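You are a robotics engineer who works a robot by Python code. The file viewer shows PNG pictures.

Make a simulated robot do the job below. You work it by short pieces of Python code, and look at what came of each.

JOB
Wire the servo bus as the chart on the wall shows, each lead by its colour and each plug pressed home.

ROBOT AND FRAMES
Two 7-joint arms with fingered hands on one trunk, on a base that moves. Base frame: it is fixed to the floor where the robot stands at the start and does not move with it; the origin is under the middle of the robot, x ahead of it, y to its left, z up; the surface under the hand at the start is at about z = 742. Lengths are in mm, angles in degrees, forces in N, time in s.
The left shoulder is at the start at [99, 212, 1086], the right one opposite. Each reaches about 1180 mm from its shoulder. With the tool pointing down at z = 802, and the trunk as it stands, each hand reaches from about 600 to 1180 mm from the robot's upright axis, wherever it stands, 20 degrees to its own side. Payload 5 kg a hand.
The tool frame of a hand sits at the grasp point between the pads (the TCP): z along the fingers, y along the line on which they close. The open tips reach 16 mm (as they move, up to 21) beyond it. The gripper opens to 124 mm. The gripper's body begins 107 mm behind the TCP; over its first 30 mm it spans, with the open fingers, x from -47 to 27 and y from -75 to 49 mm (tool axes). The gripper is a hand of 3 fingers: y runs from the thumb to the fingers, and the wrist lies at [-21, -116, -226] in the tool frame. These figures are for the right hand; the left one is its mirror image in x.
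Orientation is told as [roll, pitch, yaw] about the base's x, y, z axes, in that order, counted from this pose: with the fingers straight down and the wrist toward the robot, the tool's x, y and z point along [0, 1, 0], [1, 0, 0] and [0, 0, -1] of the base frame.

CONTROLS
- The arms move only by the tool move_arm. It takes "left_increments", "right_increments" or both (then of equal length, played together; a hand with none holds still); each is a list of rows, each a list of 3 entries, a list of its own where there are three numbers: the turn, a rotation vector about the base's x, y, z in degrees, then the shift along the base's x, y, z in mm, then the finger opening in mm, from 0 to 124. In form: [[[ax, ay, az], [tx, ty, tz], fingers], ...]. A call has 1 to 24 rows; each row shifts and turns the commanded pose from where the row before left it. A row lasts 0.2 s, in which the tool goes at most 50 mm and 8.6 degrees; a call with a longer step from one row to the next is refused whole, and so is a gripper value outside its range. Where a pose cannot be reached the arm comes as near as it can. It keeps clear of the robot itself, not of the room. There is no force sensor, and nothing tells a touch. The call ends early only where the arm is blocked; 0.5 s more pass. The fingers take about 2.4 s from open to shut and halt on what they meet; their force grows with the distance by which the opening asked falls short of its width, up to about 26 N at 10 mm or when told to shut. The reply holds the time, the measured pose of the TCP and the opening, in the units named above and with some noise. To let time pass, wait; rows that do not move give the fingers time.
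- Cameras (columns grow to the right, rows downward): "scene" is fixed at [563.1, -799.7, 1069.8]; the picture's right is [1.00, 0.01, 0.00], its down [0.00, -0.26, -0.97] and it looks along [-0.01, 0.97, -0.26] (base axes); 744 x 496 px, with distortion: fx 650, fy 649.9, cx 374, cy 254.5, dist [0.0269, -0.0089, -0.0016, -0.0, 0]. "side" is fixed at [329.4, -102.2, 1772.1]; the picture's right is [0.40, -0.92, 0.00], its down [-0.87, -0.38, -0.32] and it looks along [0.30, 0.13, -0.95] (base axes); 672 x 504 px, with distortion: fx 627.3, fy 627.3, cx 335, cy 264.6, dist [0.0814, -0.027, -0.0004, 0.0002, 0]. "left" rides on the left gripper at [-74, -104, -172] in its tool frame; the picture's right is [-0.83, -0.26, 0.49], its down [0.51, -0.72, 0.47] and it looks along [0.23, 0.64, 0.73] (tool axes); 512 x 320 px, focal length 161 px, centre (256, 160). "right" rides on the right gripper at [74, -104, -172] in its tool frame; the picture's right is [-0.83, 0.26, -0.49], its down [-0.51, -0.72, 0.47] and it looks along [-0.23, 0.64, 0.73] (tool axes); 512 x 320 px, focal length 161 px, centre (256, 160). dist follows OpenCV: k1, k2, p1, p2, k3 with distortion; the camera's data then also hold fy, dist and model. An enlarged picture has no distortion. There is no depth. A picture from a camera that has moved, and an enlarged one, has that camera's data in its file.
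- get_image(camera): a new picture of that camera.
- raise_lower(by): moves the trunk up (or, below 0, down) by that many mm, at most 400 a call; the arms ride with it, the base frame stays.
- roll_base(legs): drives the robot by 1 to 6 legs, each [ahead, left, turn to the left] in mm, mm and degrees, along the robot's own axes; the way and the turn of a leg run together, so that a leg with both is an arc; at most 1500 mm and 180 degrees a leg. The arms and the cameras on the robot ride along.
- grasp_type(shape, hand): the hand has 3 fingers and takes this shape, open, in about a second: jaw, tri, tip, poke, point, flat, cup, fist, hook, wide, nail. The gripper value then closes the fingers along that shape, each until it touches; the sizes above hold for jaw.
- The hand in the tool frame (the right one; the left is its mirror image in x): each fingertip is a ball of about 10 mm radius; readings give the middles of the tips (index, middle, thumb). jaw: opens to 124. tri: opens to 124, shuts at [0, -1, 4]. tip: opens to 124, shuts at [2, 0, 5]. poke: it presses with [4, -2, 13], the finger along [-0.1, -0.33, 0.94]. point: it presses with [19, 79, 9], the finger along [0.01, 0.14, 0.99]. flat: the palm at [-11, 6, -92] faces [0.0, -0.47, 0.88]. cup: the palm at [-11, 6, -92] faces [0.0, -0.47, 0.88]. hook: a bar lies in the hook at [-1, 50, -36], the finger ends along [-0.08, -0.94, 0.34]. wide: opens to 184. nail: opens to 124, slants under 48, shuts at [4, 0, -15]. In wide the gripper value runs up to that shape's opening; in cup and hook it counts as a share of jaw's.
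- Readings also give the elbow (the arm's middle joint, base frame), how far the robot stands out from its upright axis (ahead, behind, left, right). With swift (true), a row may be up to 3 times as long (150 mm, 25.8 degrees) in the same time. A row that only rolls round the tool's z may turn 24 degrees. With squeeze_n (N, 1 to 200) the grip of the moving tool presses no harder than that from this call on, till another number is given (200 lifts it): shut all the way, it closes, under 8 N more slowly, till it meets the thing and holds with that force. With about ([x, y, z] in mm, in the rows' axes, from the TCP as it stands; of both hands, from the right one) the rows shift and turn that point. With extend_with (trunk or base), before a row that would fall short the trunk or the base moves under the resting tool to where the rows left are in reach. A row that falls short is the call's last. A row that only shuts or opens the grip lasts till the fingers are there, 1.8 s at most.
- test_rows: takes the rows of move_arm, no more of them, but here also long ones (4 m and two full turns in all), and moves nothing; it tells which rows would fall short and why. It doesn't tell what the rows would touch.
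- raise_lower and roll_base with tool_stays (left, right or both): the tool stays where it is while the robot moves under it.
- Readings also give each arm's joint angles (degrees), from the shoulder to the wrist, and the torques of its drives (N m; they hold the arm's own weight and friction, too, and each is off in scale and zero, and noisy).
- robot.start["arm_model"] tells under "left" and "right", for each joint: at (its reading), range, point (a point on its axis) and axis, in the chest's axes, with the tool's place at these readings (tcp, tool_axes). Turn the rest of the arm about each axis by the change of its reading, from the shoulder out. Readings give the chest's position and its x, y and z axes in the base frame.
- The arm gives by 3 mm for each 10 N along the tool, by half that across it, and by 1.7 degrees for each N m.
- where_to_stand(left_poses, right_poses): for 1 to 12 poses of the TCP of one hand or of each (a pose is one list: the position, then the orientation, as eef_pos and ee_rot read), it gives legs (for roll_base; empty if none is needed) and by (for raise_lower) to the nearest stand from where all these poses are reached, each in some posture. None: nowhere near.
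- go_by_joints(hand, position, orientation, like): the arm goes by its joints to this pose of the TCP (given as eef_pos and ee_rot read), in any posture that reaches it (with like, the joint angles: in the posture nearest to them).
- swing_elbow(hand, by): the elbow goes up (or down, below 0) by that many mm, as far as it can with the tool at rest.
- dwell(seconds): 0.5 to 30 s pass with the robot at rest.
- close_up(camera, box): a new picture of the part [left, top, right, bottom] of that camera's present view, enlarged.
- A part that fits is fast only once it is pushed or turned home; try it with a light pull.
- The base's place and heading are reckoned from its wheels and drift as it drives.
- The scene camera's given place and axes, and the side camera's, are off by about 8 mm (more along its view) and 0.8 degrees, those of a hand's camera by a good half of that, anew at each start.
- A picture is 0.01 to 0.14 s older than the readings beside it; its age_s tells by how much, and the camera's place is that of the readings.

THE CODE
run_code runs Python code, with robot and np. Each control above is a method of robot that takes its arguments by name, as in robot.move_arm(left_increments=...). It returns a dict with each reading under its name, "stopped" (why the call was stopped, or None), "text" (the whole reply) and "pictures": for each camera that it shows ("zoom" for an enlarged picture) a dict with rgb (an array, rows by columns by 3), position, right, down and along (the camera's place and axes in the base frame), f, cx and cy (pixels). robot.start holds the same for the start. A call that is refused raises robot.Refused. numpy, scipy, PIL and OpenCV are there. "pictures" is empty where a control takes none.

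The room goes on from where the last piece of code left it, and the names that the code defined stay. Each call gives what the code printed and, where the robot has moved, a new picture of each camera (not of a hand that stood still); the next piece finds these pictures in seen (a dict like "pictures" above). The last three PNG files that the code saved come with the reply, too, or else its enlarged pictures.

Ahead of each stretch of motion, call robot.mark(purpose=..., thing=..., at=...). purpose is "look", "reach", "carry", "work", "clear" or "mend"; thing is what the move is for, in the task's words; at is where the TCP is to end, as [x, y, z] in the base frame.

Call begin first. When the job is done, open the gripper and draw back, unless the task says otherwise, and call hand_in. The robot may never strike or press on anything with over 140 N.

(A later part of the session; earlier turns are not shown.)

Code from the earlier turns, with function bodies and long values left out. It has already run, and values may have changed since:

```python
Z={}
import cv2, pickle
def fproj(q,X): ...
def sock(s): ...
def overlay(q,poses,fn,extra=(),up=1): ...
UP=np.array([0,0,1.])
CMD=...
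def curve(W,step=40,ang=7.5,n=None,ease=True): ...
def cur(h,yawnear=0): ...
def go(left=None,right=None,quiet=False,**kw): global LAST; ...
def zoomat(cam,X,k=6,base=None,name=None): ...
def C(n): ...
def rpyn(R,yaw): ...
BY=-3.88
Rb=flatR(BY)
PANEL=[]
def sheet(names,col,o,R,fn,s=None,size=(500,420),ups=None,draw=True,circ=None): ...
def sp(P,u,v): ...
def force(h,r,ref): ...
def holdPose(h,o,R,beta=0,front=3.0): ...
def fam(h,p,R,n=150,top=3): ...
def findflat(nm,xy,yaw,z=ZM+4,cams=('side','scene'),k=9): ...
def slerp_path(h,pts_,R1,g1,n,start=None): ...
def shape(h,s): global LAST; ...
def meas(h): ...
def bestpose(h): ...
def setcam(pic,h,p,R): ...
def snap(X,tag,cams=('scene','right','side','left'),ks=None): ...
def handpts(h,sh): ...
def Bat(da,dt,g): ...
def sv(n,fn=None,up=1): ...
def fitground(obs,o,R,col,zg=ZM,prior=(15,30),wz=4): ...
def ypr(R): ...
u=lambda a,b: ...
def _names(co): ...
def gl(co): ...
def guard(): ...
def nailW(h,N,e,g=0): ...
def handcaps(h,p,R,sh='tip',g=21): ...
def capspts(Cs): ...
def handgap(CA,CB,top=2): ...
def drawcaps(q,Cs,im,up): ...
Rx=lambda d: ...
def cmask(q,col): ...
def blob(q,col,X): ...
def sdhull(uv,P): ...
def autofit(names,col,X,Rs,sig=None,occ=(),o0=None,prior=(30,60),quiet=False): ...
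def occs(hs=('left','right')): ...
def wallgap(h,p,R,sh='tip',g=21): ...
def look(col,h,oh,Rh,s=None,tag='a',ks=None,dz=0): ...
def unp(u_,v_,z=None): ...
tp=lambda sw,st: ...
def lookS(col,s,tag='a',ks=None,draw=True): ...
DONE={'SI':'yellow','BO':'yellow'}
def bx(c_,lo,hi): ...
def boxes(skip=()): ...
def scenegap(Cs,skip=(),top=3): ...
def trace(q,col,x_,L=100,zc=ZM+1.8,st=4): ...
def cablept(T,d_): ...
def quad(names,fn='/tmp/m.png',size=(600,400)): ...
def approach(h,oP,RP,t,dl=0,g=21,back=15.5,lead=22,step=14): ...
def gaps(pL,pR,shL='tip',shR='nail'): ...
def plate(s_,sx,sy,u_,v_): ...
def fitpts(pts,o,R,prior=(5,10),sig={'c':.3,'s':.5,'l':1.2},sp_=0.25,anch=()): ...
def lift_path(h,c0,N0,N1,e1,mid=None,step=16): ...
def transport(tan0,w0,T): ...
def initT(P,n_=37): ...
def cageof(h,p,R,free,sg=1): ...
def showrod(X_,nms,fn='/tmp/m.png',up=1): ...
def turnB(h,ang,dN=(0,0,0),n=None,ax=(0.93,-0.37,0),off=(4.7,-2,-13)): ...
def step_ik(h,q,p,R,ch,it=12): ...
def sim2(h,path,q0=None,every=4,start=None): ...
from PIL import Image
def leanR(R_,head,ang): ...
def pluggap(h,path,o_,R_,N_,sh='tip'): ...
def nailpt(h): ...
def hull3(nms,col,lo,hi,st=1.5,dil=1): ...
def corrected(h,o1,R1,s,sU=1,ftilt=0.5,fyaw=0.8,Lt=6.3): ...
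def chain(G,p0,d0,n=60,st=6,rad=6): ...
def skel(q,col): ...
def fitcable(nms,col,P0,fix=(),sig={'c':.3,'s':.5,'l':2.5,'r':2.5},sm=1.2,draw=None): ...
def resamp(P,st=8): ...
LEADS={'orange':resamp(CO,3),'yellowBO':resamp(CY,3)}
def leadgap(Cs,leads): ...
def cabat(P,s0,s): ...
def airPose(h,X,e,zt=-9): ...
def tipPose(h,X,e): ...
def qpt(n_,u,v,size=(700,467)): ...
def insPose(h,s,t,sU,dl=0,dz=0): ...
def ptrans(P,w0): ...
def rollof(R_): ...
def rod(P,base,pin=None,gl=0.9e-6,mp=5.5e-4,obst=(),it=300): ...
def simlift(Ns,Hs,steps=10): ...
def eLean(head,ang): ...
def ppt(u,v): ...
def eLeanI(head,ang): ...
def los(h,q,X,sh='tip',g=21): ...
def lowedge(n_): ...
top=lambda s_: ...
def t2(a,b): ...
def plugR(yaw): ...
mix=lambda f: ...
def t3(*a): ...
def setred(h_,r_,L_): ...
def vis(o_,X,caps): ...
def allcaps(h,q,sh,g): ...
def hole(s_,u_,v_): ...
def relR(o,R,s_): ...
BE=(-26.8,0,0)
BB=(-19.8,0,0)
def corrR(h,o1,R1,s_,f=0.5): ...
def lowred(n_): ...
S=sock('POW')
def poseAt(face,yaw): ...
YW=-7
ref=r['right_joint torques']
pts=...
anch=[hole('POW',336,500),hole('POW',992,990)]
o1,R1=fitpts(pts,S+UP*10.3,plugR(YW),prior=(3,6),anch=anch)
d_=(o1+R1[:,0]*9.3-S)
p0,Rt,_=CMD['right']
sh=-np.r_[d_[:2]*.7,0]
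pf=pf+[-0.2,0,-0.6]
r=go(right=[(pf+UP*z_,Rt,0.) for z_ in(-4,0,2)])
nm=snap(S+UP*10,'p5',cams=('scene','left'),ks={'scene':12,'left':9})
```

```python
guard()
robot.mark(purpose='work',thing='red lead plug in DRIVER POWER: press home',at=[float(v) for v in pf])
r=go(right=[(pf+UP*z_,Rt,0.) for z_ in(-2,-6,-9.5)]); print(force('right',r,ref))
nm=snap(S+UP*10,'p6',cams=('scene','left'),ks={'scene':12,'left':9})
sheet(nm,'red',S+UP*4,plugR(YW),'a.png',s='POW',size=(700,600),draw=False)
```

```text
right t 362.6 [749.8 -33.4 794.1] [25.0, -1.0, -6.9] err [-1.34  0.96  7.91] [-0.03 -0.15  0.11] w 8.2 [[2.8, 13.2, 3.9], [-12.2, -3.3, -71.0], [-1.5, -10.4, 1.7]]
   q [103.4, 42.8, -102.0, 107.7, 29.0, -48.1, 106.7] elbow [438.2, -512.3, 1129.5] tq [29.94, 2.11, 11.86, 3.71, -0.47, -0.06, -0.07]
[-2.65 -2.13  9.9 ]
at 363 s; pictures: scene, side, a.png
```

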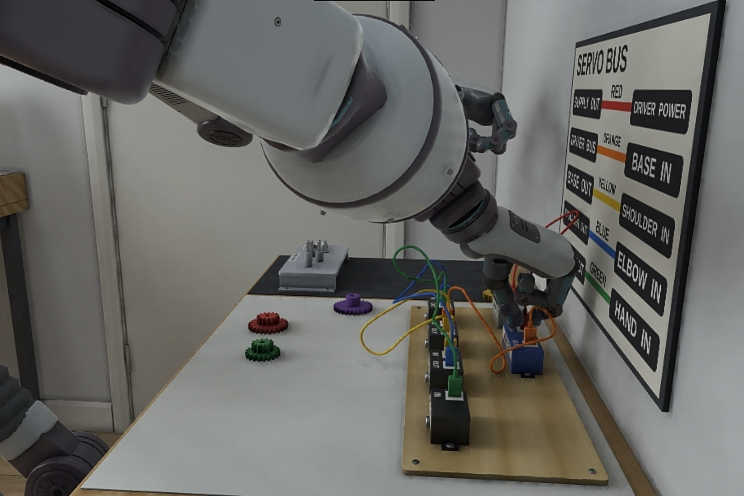

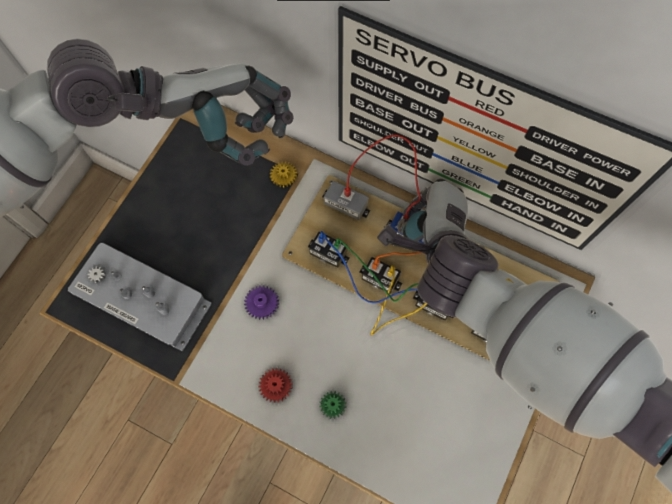

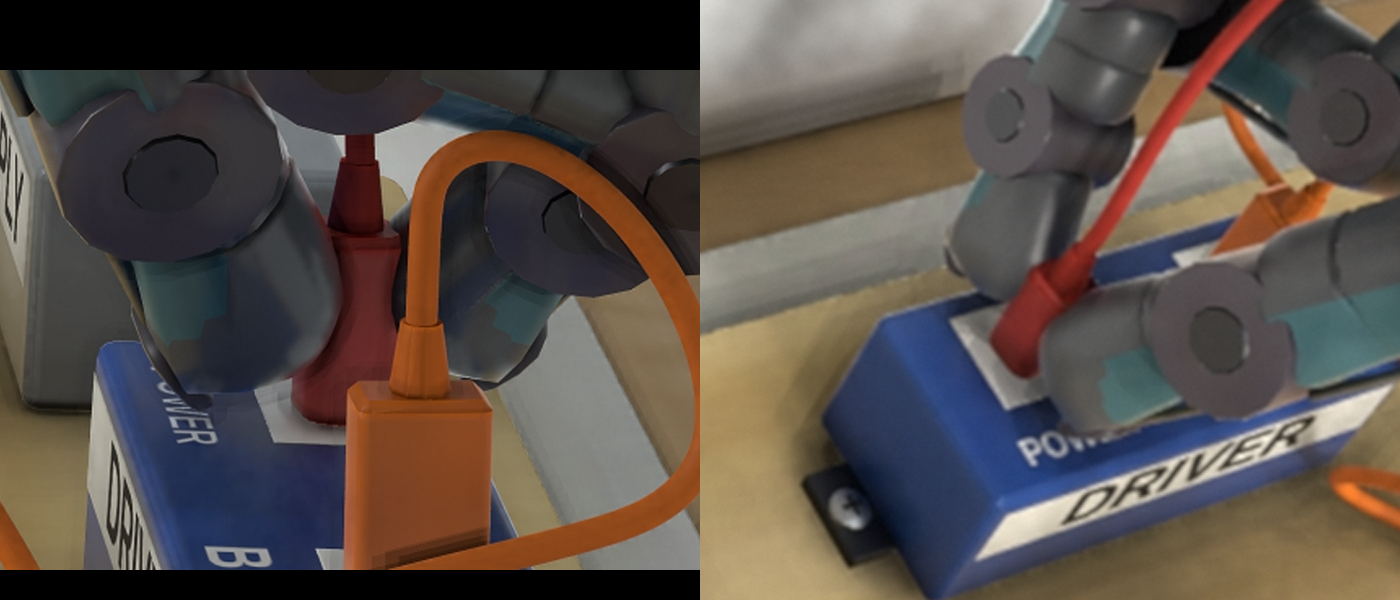

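```python
guard()
r=go(right=[(pf+UP*z_,Rt,0.) for z_ in(-11.5,-12.5)]); print(force('right',r,ref))
nm=snap(S+UP*10,'p7',cams=('scene','left'),ks={'scene':12,'left':9})
sheet(nm,'red',S+UP*4,plugR(YW),'a.png',s='POW',size=(700,600),draw=False)
```

```text
right t 363.5 [749.9 -33.7 793.8] [25.1, -1.1, -6.9] err [-1.24  0.66 10.61] [ 0.06 -0.26  0.11] w 8.2 [[2.8, 13.2, 3.9], [-12.2, -3.3, -71.0], [0.1, -10.3, 2.9]]
   q [103.2, 42.7, -102.4, 107.4, 28.7, -47.7, 107.1] elbow [434.3, -511.7, 1130.3] tq [27.85, 2.22, 10.1, 3.75, 0.01, -0.35, -0.23]
[-1.64 -1.87 12.34]
at 363 s; pictures: scene, side, a.png
```

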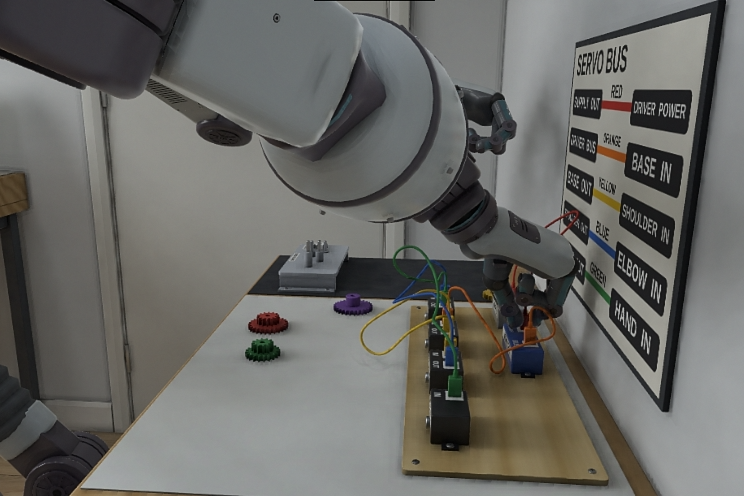

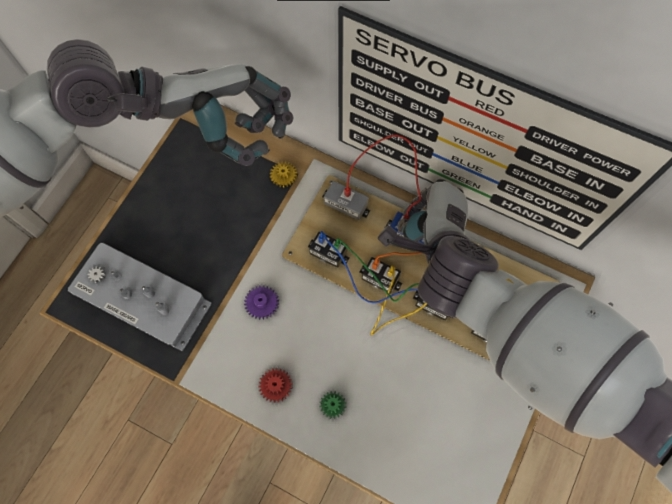

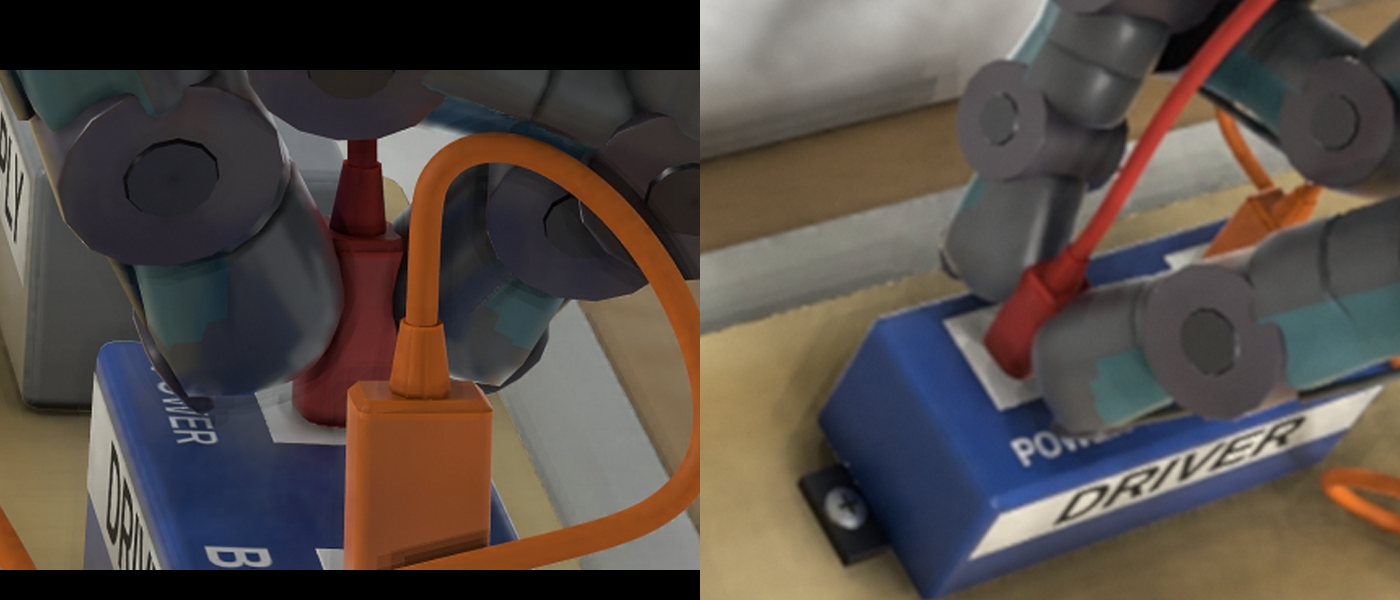

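```python
guard()
DONE['POW']='red'
pm=pf-UP*2; end=[590,-250,985,12,0,-10,70]
c0=np.r_[pm,rpyn(Rt,0),19]
pR=curve([c0,[*(pm-Rt[:,2]*40+[-1,0,0]),*c0[3:6],19],[*(pm-Rt[:,2]*100+[-14,-8,0]),*c0[3:6],22],[670,-170,965,17,0,-9,45],end],step=28)
print([(int(wallgap('right',p,R,'tip',g)),leadgap(handcaps('right',p,R,'tip',g),{'g':LEADS['green']})[0][0]) for p,R,g in pR]); sim2('right',pR,every=30)
c1=cur('left',0); endL=[600,230,1000,-20,0,-5,70]
pL=curve([c1,endL],n=len(pR)); sim2('left',pL,every=30); print(min(gaps(pL,pR,'nail','tip')))
robot.mark(purpose='clear',thing='red lead plug in DRIVER POWER',at=end[:3])
go(right=[(pf-UP*7,Rt,0.),(pm,Rt,11.),(pm,Rt,19.),(pm,Rt,19.)],quiet=True)
r=go(right=pR[:4],left=pL[:4])
nm=snap(S+UP*50,'q1',ks={'scene':4,'left':3,'right':2.5,'side':4}); quad(nm,'b.png',size=(700,467))
```

```text
[(11, 36), (13, 55), (18, 52), (24, 55), (32, 52), (40, 57), (48, 61), (58, 72), (70, 88), (83, 106), (98, 126), (114, 138), (131, 143), (138, 146)]
0 [750. -41. 809.] [ 105.   44. -102.  109.   31.  -48.  106.] elb [ 432. -517. 1141.] (142, 148) 0.0
13 [ 590. -250.  985.] [ 126.   76. -103.  138.   52.  -65.   85.] elb [ 225. -667. 1244.] (365, 292) 0.0
right worst (table, wall) [142 148] miss 0.0 joint step 3
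0 [700. 171. 973.] [ 62.  57. -33. 110.  89. -49.  31.] elb [ 253.  601. 1018.] (179, 178) 0.0
13 [ 600.  230. 1000.] [ 65.  71. -35. 132.  65. -65.  56.] elb [ 202.  657. 1111.] (281, 306) 0.0
left worst (table, wall) [179 178] miss 0.0 joint step 3
196
left t 367.4 [674.3 184.9 980.7] [-40.5, -2.7, -11.7] err [-1.89 -0.11  1.02] [-0.28 -0.48 -0.18] w 30.6 [[-3.4, 25.4, -15.5], [12.9, -5.9, -56.8], [-1.5, -25.2, -17.4]]
   q [61.3, 61.6, -33.5, 116.5, 82.1, -49.5, 38.6] elbow [233.3, 622.7, 1043.8] tq [25.13, 18.2, 19.22, 2.57, 0.37, 1.26, -0.7]
right t 367.4 [731.6 -79.4 879.6] [24.8, -0.9, -7.1] err [-1.69  0.2   1.37] [-0.21 -0.03 -0.09] w 21.0 [[2.2, 20.0, 5.4], [-12.3, -3.6, -57.7], [-0.9, -21.7, 4.8]]
   q [110.5, 50.6, -101.6, 115.7, 37.7, -50.0, 101.6] elbow [401.5, -559.8, 1182.6] tq [33.39, 2.21, 17.09, 4.11, -0.89, 0.38, 0.09]
at 367 s; pictures: scene, right, left, side, b.png
```

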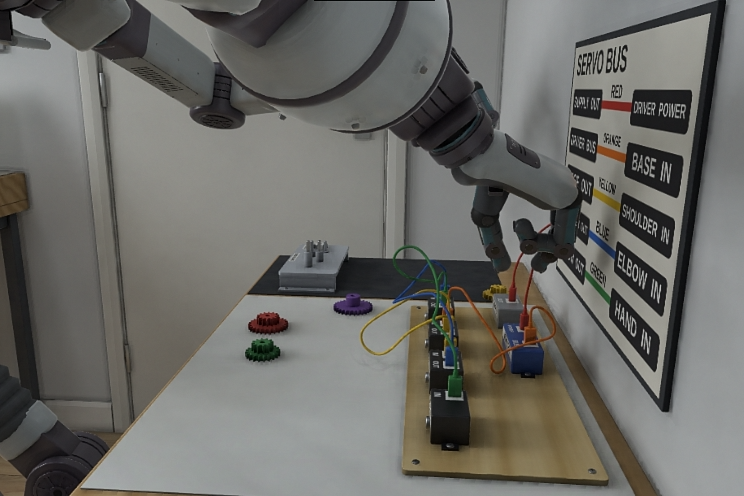

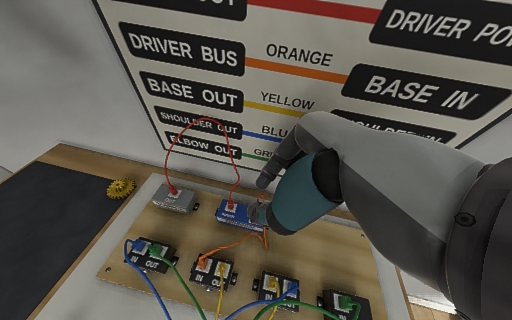

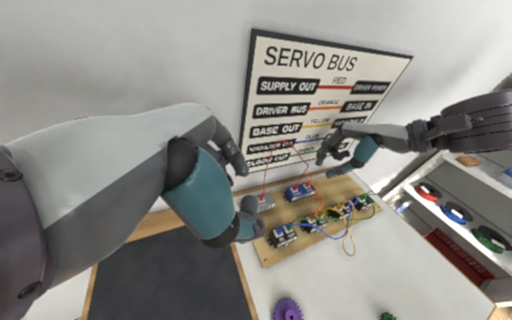

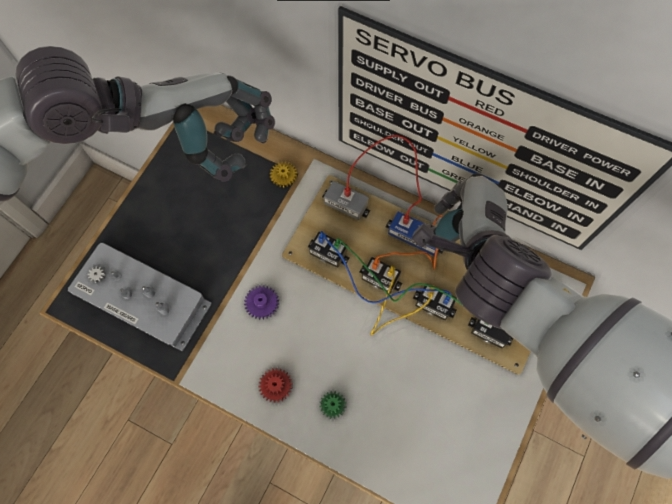

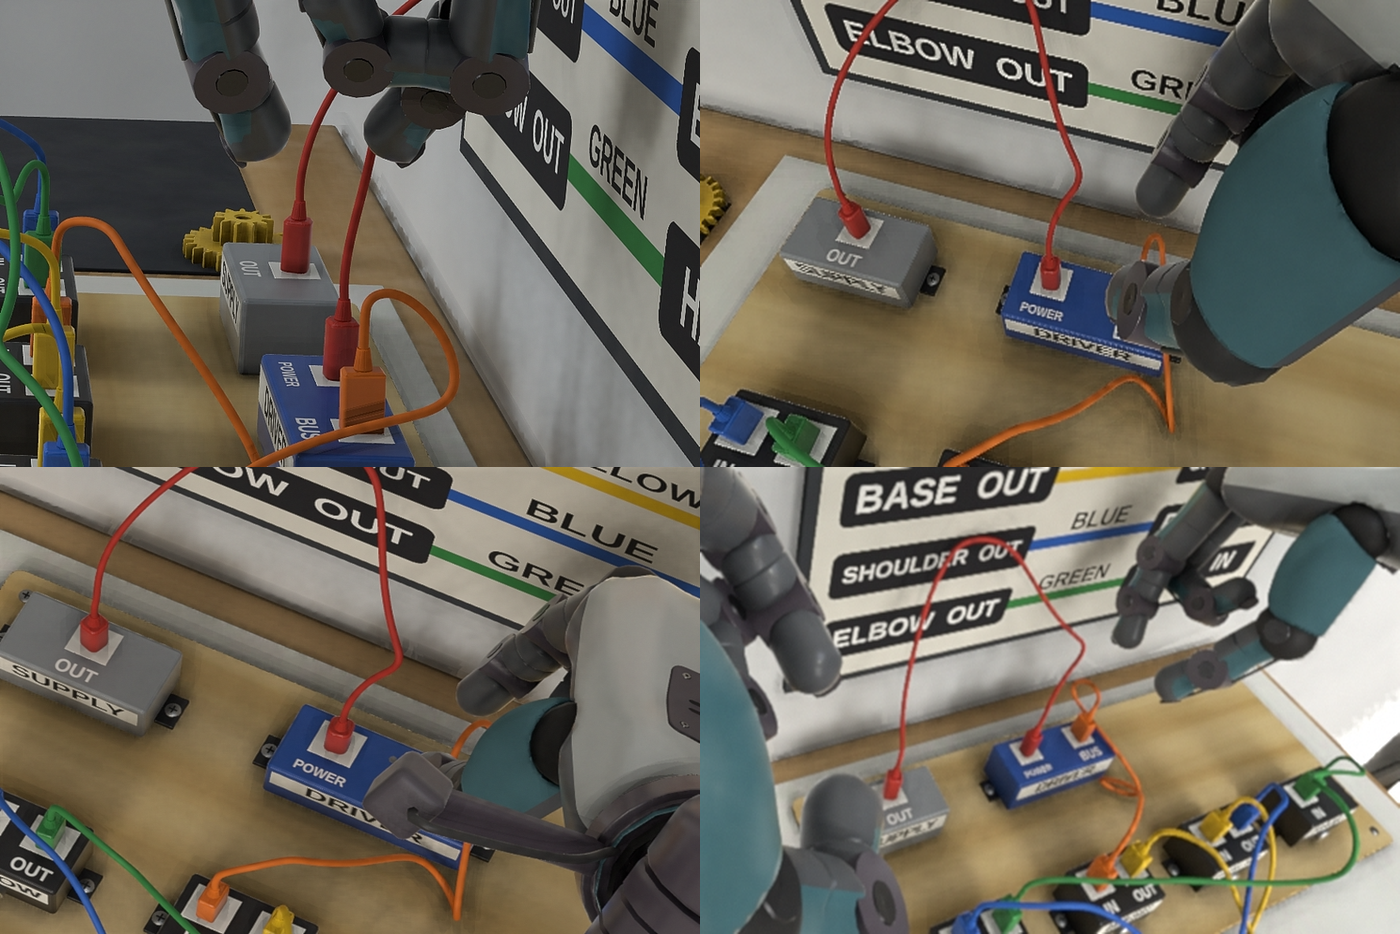

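```python
guard()
print(DONE)
ims=[]
for s_ in['SUP','POW','BUS','HI','SO','SI','BO','BI','EO','EI']:
    zoomat('scene',sock(s_)+UP*13,14,name='c_f'+s_); q=C('c_f'+s_); col=DONE[s_]
    R_=plugR({'SUP':-28,'POW':-12}.get(s_,BY)); im=overlay(q,[(col,sock(s_),R_)],None)
    c=fproj(q,sock(s_)+UP*13)[0].astype(int); crop=Image.fromarray(im).crop((c[0]-160,c[1]-240,c[0]+160,c[1]+240)); a_=np.array(crop); cv2.putText(a_,s_,(5,30),0,1,(255,255,255),2); ims.append(a_)
Image.fromarray(np.vstack([np.hstack(ims[:5]),np.hstack(ims[5:])])).save('a.png')
```

```text
{'SI': 'yellow', 'BO': 'yellow', 'BI': 'orange', 'BUS': 'orange', 'SO': 'blue', 'EI': 'blue', 'EO': 'green', 'HI': 'green', 'SUP': 'red', 'POW': 'red'}
at 367 s; pictures: a.png
```

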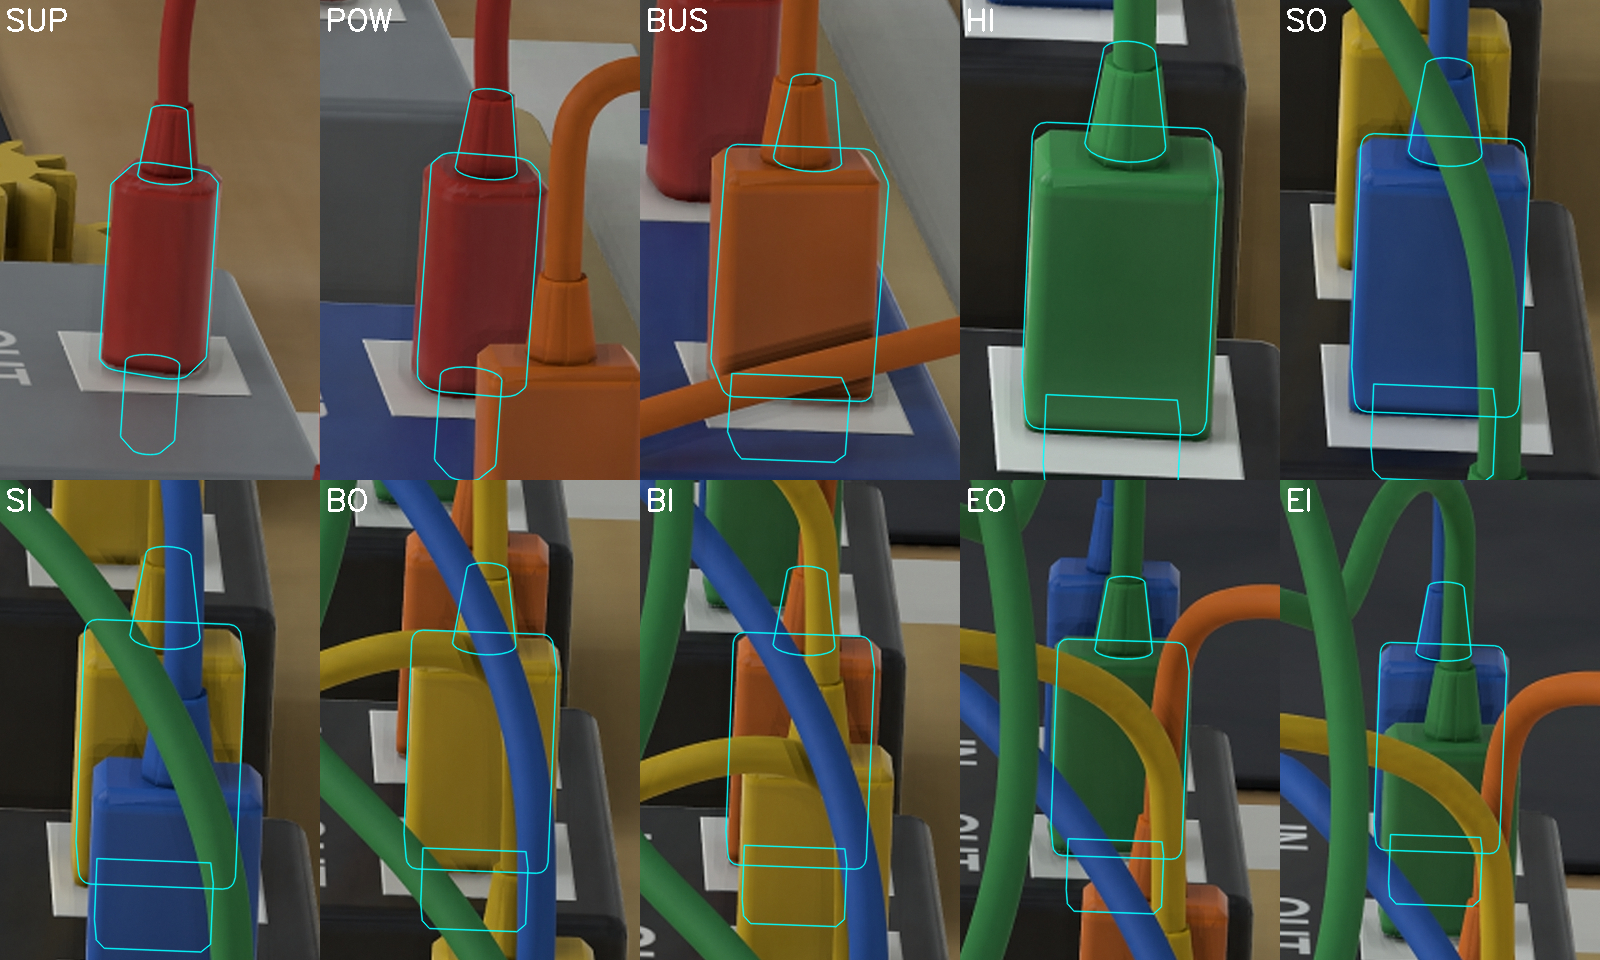

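```python
guard()
zoomat('scene',sock('SUP')+UP*10,16,name='c_s6'); print('SUP lower edge: pressed',lowred('c_s4'),'pulled',lowred('c_s5'),'now',lowred('c_s6'))
zoomat('scene',sock('POW')+UP*10,12,name='c_p8'); zoomat('scene',sock('BUS')+UP*8,20,name='c_b9')
cr=lambda n_,b:np.array(Image.fromarray(Z[n_]['rgb']).crop(b).resize((500,500),Image.LANCZOS))
Image.fromarray(np.vstack([np.hstack([cr('c_s4',(270,240,470,440)),cr('c_s5',(270,240,470,440)),cr('c_s6',(270,240,470,440))]),np.hstack([cr('c_p7',(250,220,450,420)),cr('c_p8',(250,220,450,420)),cr('c_b9',(190,130,550,490))])])).save('a.png')
```

```text
SUP lower edge: pressed 369.0 pulled 365.0 now 362.0
at 367 s; pictures: a.png
```

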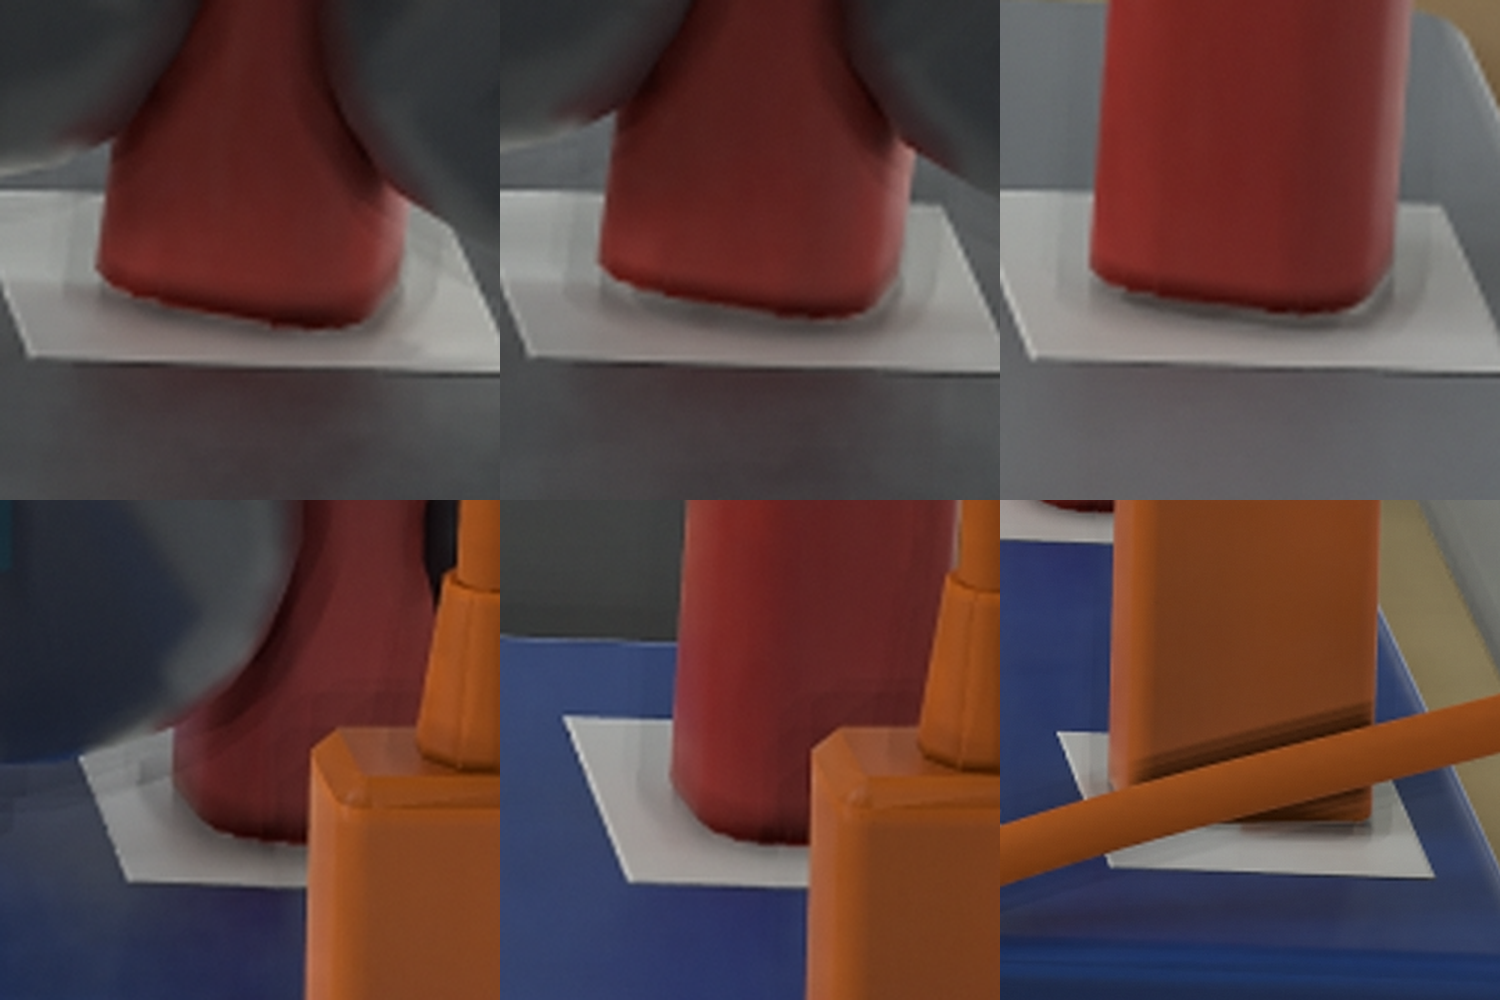

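```python
guard()
ims=[]
for s_ in['HI','SO','SI','BO','BI','EO','EI','BUS']:
    zoomat('scene',sock(s_)+UP*3,26,name='c_e'+s_); q=C('c_e'+s_); im=q['rgb'].copy()
    # plate corners and the foot line of a seated plug
    for P in([np.array([8.4*a,9.3*b,0]) for a,b in((-1,-1),(1,-1),(1,1),(-1,1))]+[np.array([6.3*a,-4,0.]) for a in(-1,1)]):
        uv=fproj(q,sock(s_)+Rb@P)[0]; cv2.drawMarker(im,tuple(np.round(uv).astype(int).tolist()),(255,0,255),cv2.MARKER_CROSS,14)
    c=fproj(q,sock(s_))[0].astype(int); a_=np.array(Image.fromarray(im).crop((c[0]-280,c[1]-130,c[0]+280,c[1]+170))); cv2.putText(a_,'%s %.0f px/mm'%(s_,q['f']/((sock(s_)-q['position'])@q['along'])),(5,30),0,.8,(255,255,255),2); ims.append(a_)
ims.append(ims[0]*0)
Image.fromarray(np.vstack([np.hstack(ims[i:i+3]) for i in(0,3,6)])).save('a.png')
```

```text
at 367 s; pictures: a.png
```

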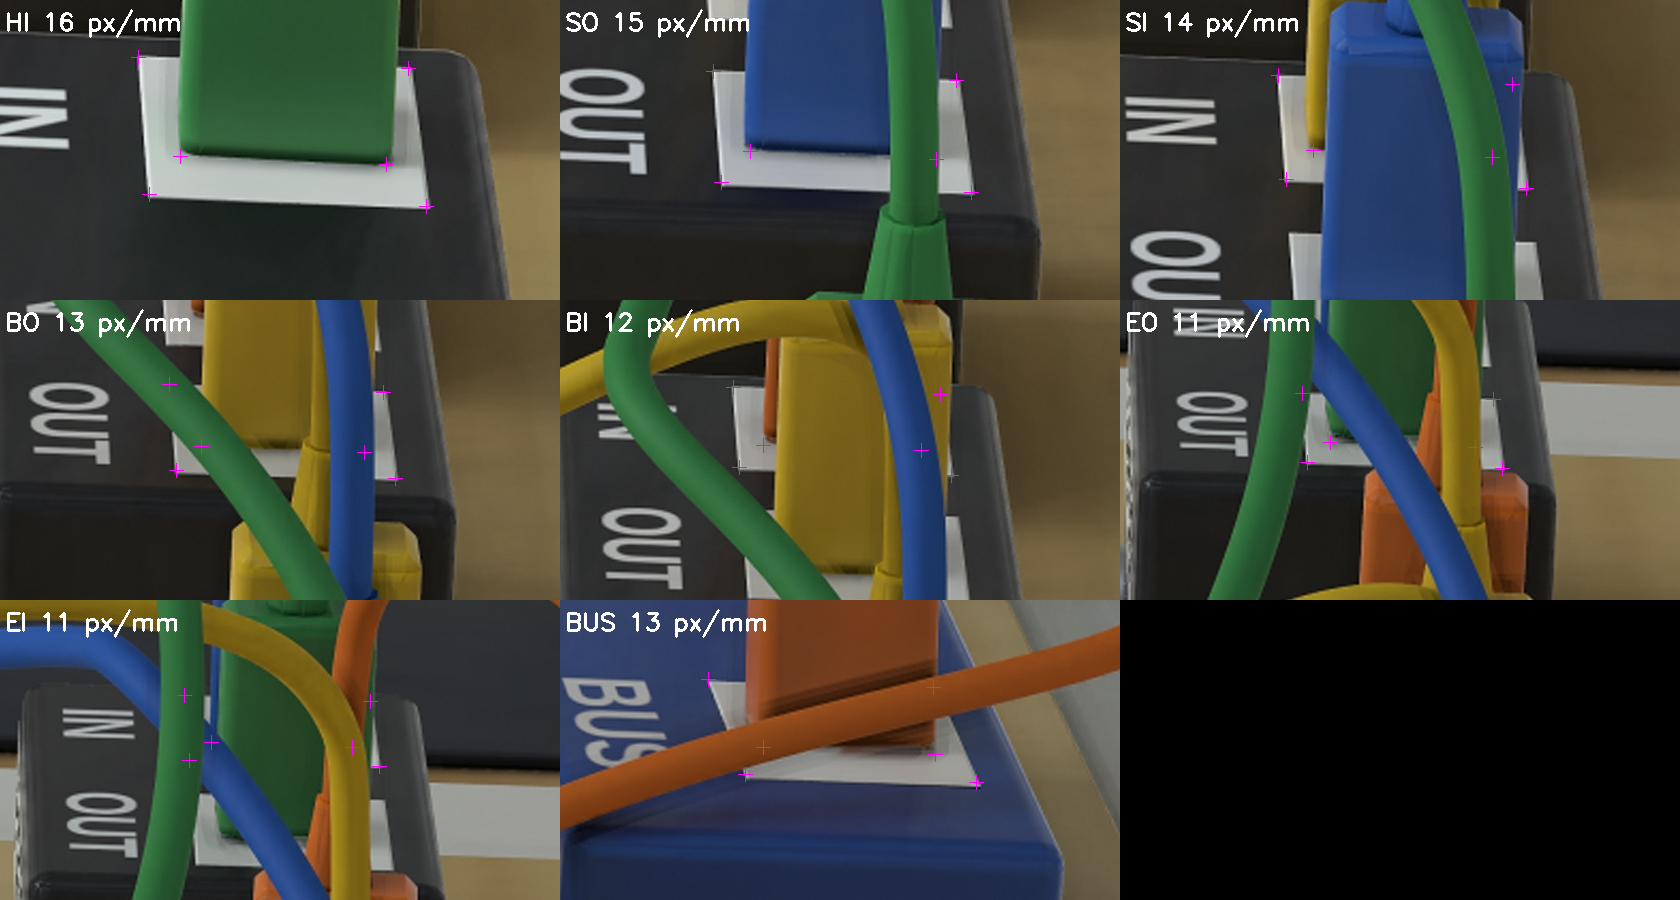

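```python
guard()
def warp(n_,X,pxmm=20,size=(400,300)):
    q=Z[n_]; qc=C(n_); s_=qc['f']/((X-qc['position'])@qc['along']); c=fproj(qc,X)[0]; k_=pxmm/s_
    M=np.array([[k_,0,size[0]/2-k_*c[0]],[0,k_,size[1]*.6-k_*c[1]]]); return cv2.warpAffine(q['rgb'],M,size,flags=cv2.INTER_CUBIC)
for s_ in('EO','BUS','BI','EI'):
    L=[]
    for n_ in Z:
        if n_[0]!='c': continue
        try: qc=C(n_)
        except Exception: continue
        X=sock(s_); sc=qc['f']/((X-qc['position'])@qc['along']); u,v=fproj(qc,X)[0]; H,W=qc['rgb'].shape[:2]
        if sc>6 and abs(u-W/2)<W*.2 and 0.1*H<v<.95*H: L.append(n_)
    print(s_,L)
```

```text
EO ['c_fBI', 'c_fEO', 'c_fEI', 'c_eEO', 'c_eEI']
BUS ['c_fBUS', 'c_b9', 'c_eBUS']
BI ['c_i1', 'c_i1b', 'c_i2', 'c_fBO', 'c_fBI', 'c_eBO', 'c_eBI']
EI ['c_fEO', 'c_fEI', 'c_eEO', 'c_eEI']
at 367 s; pictures: none, as the robot has not moved
```

```python
import os,glob
print(os.getcwd()); F=sorted(glob.glob('*_zoom.png')); print(len(F),F[:3],F[-3:])
print([k_ for k_ in Z['c_eEO'] if k_!='rgb'], Z['c_eEO'].get('file'), Z['c_eEO'].get('path'))
if F: print(Image.open(F[-1]).info)
print([n_ for n_ in Z if n_[0]=='c'])
```

```text
/workdir/runs/start0
0 [] []
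['position', 'right', 'down', 'along', 'f', 'cx', 'cy', 'age_s'] None None
['c_ry', 'c_b', 'c_o', 'c_A', 'c_B', 'c_C', 'c_w1', 'c_h', 'c_w2', 'c_w3', 'c_y', 'c_r', 'c_x', 'c_h2', 'c_h3', 'c_h4', 'c_g1', 'c_g2', 'c_g3', 'c_g4', 'c_g5', 'c_y2', 'c_g6', 'c_g7', 'c_g8', 'c_g9', 'c_k', 'c_y3', 'c_g10', 'c_g11', 'c_g12', 'c_m1', 'c_i1', 'c_b1', 'c_d1', 'c_d2', 'c_d4', 'c_i1b', 'c_i2', 'c_i3', 'c_i4', 'c_i5', 'c_i6', 'c_Y1', 'c_i7', 'c_p', 'c_p2', 'c_p3', 'c_p4', 'c_h1', 'c_w', 'c_f', 'c_a', 'c_O1', 'c_O2', 'c_red', 'c_R1', 'c_R2', 'c_r1', 'c_POW', 'c_SUP', 'c_arch', 'c_r2', 'c_r3', 'c_r4', 'c_r5', 'c_r6', 'c_r7', 'c_r8', 'c_r9', 'c_r10', 'c_r11', 'c_s1', 'c_s2', 'c_s3', 'c_s4', 'c_s5', 'c_t3', 'c_t4', 'c_t5', 'c_t6', 'c_t7', 'c_p1', 'c_p5', 'c_p6', 'c_p7', 'c_q1', 'c_fSUP', 'c_fPOW', 'c_fBUS', 'c_fHI', 'c_fSO', 'c_fSI', 'c_fBO', 'c_fBI', 'c_fEO', 'c_fEI', 'c_s6', 'c_p8', 'c_b9', 'c_eHI', 'c_eSO', 'c_eSI', 'c_eBO', 'c_eBI', 'c_eEO', 'c_eEI', 'c_eBUS']
at 367 s; pictures: none, as the robot has not moved
```

```python
guard()
nmE=snap(sock('EO')+UP*12,'vEO',ks={'scene':16,'left':12,'right':9,'side':16})
sheet(nmE,'green',sock('EO')+UP*3,plugR(BY),'a.png',s='EO',size=(700,600),draw=False,ups=[1,2,1,2]); PANEL_E=list(PANEL)
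nmB=snap(sock('BUS')+UP*12,'vBUS',ks={'scene':16,'left':14,'right':9,'side':16})
sheet(nmB,'orange',sock('BUS')+UP*3,plugR(BY),'b.png',s='BUS',size=(700,600),draw=False,ups=[1,2,1,2]); PANEL_B=list(PANEL)
```

```text
at 367 s; pictures: a.png, b.png
```

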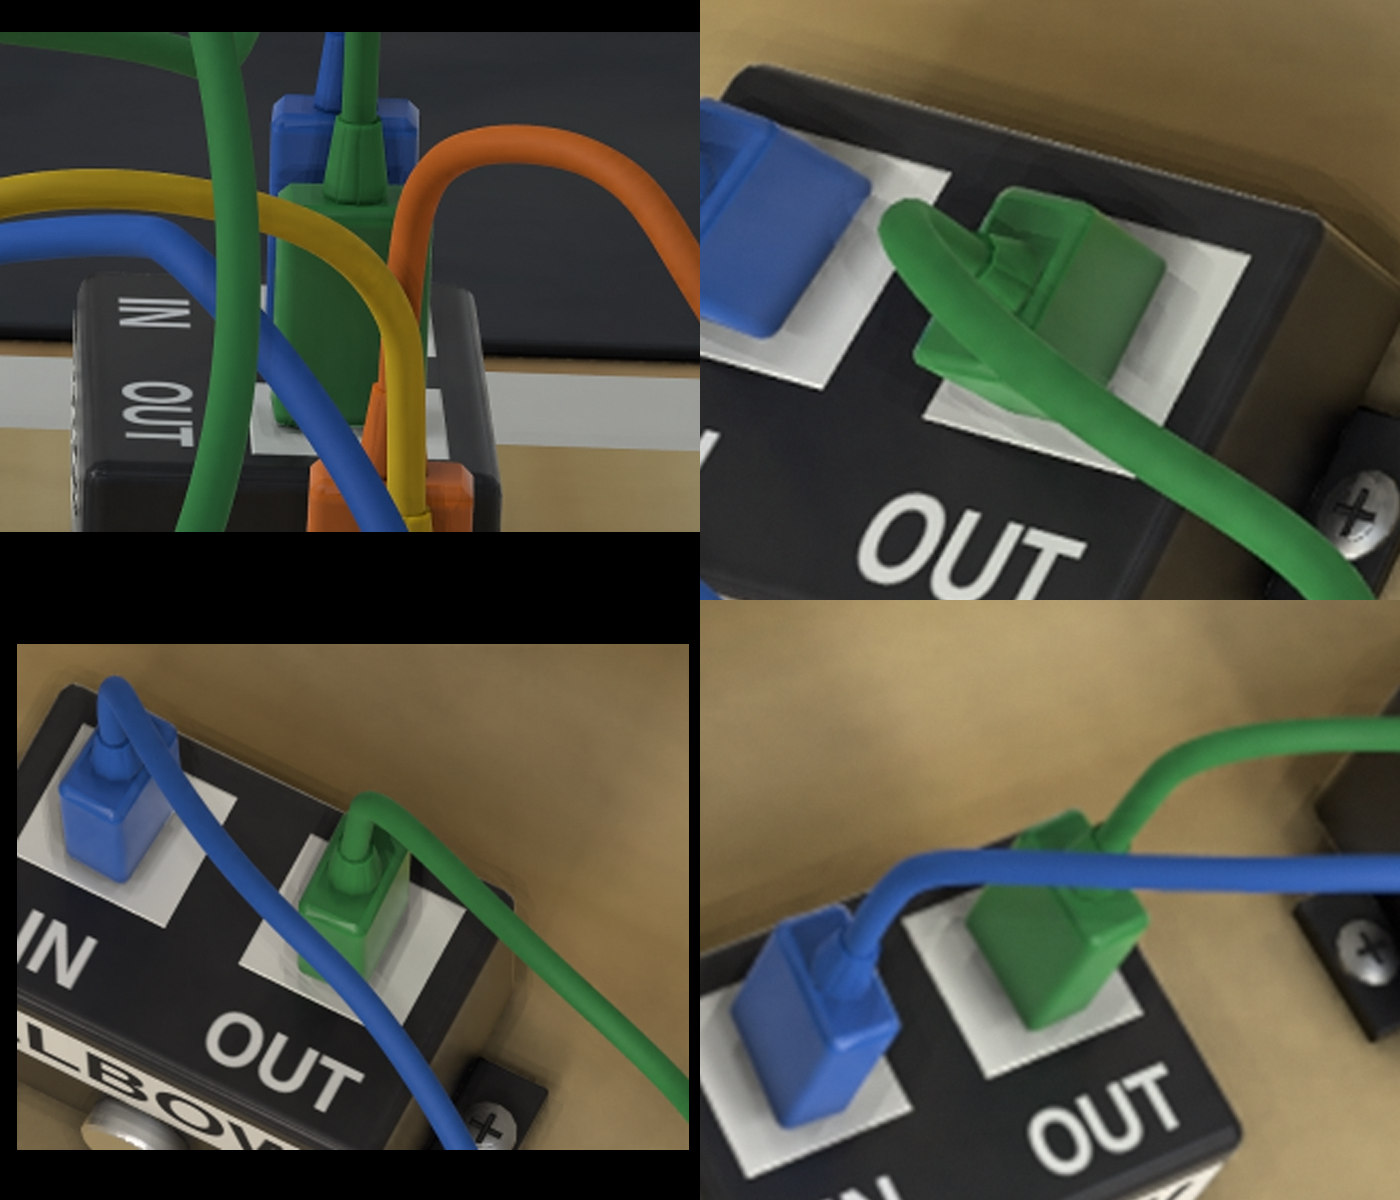

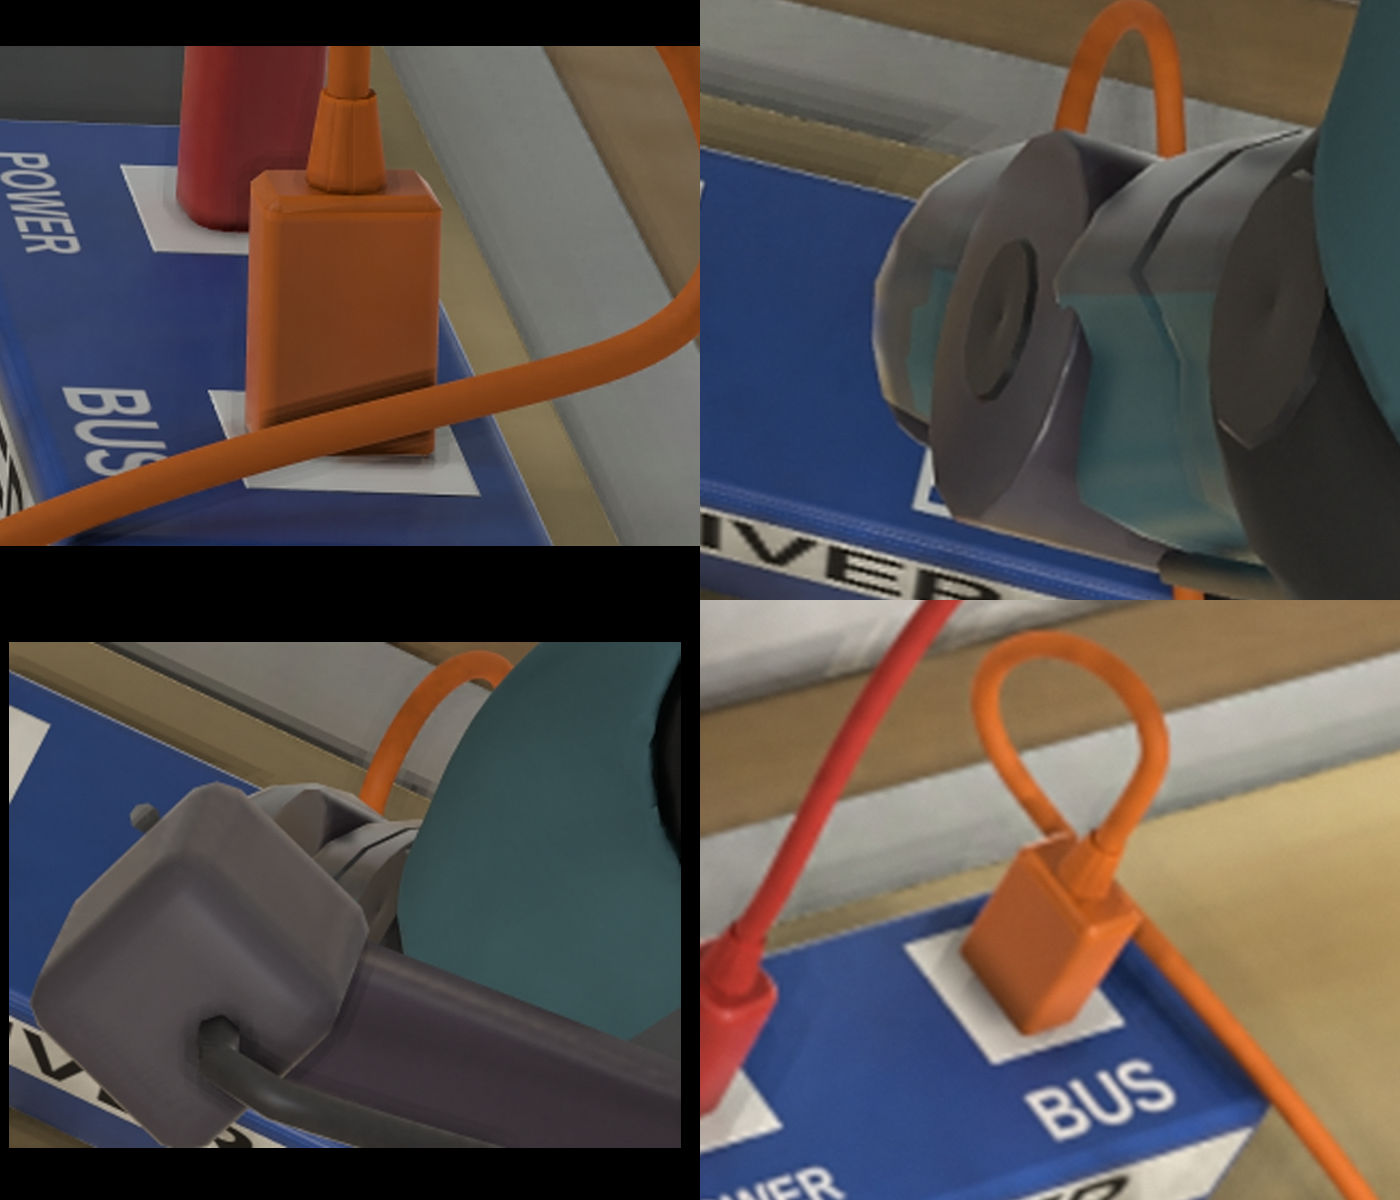

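```python
guard()
ims=[]
for s_ in['HI','SO','BO','BI','EO','BUS']:
    n_='c_e'+s_; X=sock(s_); im=warp(n_,X,40,(700,400)).copy(); qc=C(n_); s1_=qc['f']/((X-qc['position'])@qc['along']); c=fproj(qc,X)[0]
    T=lambda P:tuple(np.round((fproj(qc,X+Rb@np.array(P,float))[0]-c)*40/s1_+[350,240]).astype(int).tolist())
    for z_,col in((0,(255,0,255)),(0.5,(0,255,255)),(1.0,(255,255,255))):
        for a in(-7.5,-3.5,0,3.5): cv2.line(im,T((a,-4,z_)),T((a+1,-4,z_)),col,1)
    for a,b in((-1,-1),(1,-1)): cv2.drawMarker(im,T((8.4*a,9.3*b,0)),(255,0,0),cv2.MARKER_CROSS,14)
    cv2.putText(im,s_,(5,30),0,1,(255,255,255),2); ims.append(im)
Image.fromarray(np.vstack([np.hstack(ims[i:i+2]) for i in(0,2,4)])).save('a.png')
```

```text
at 367 s; pictures: a.png
```

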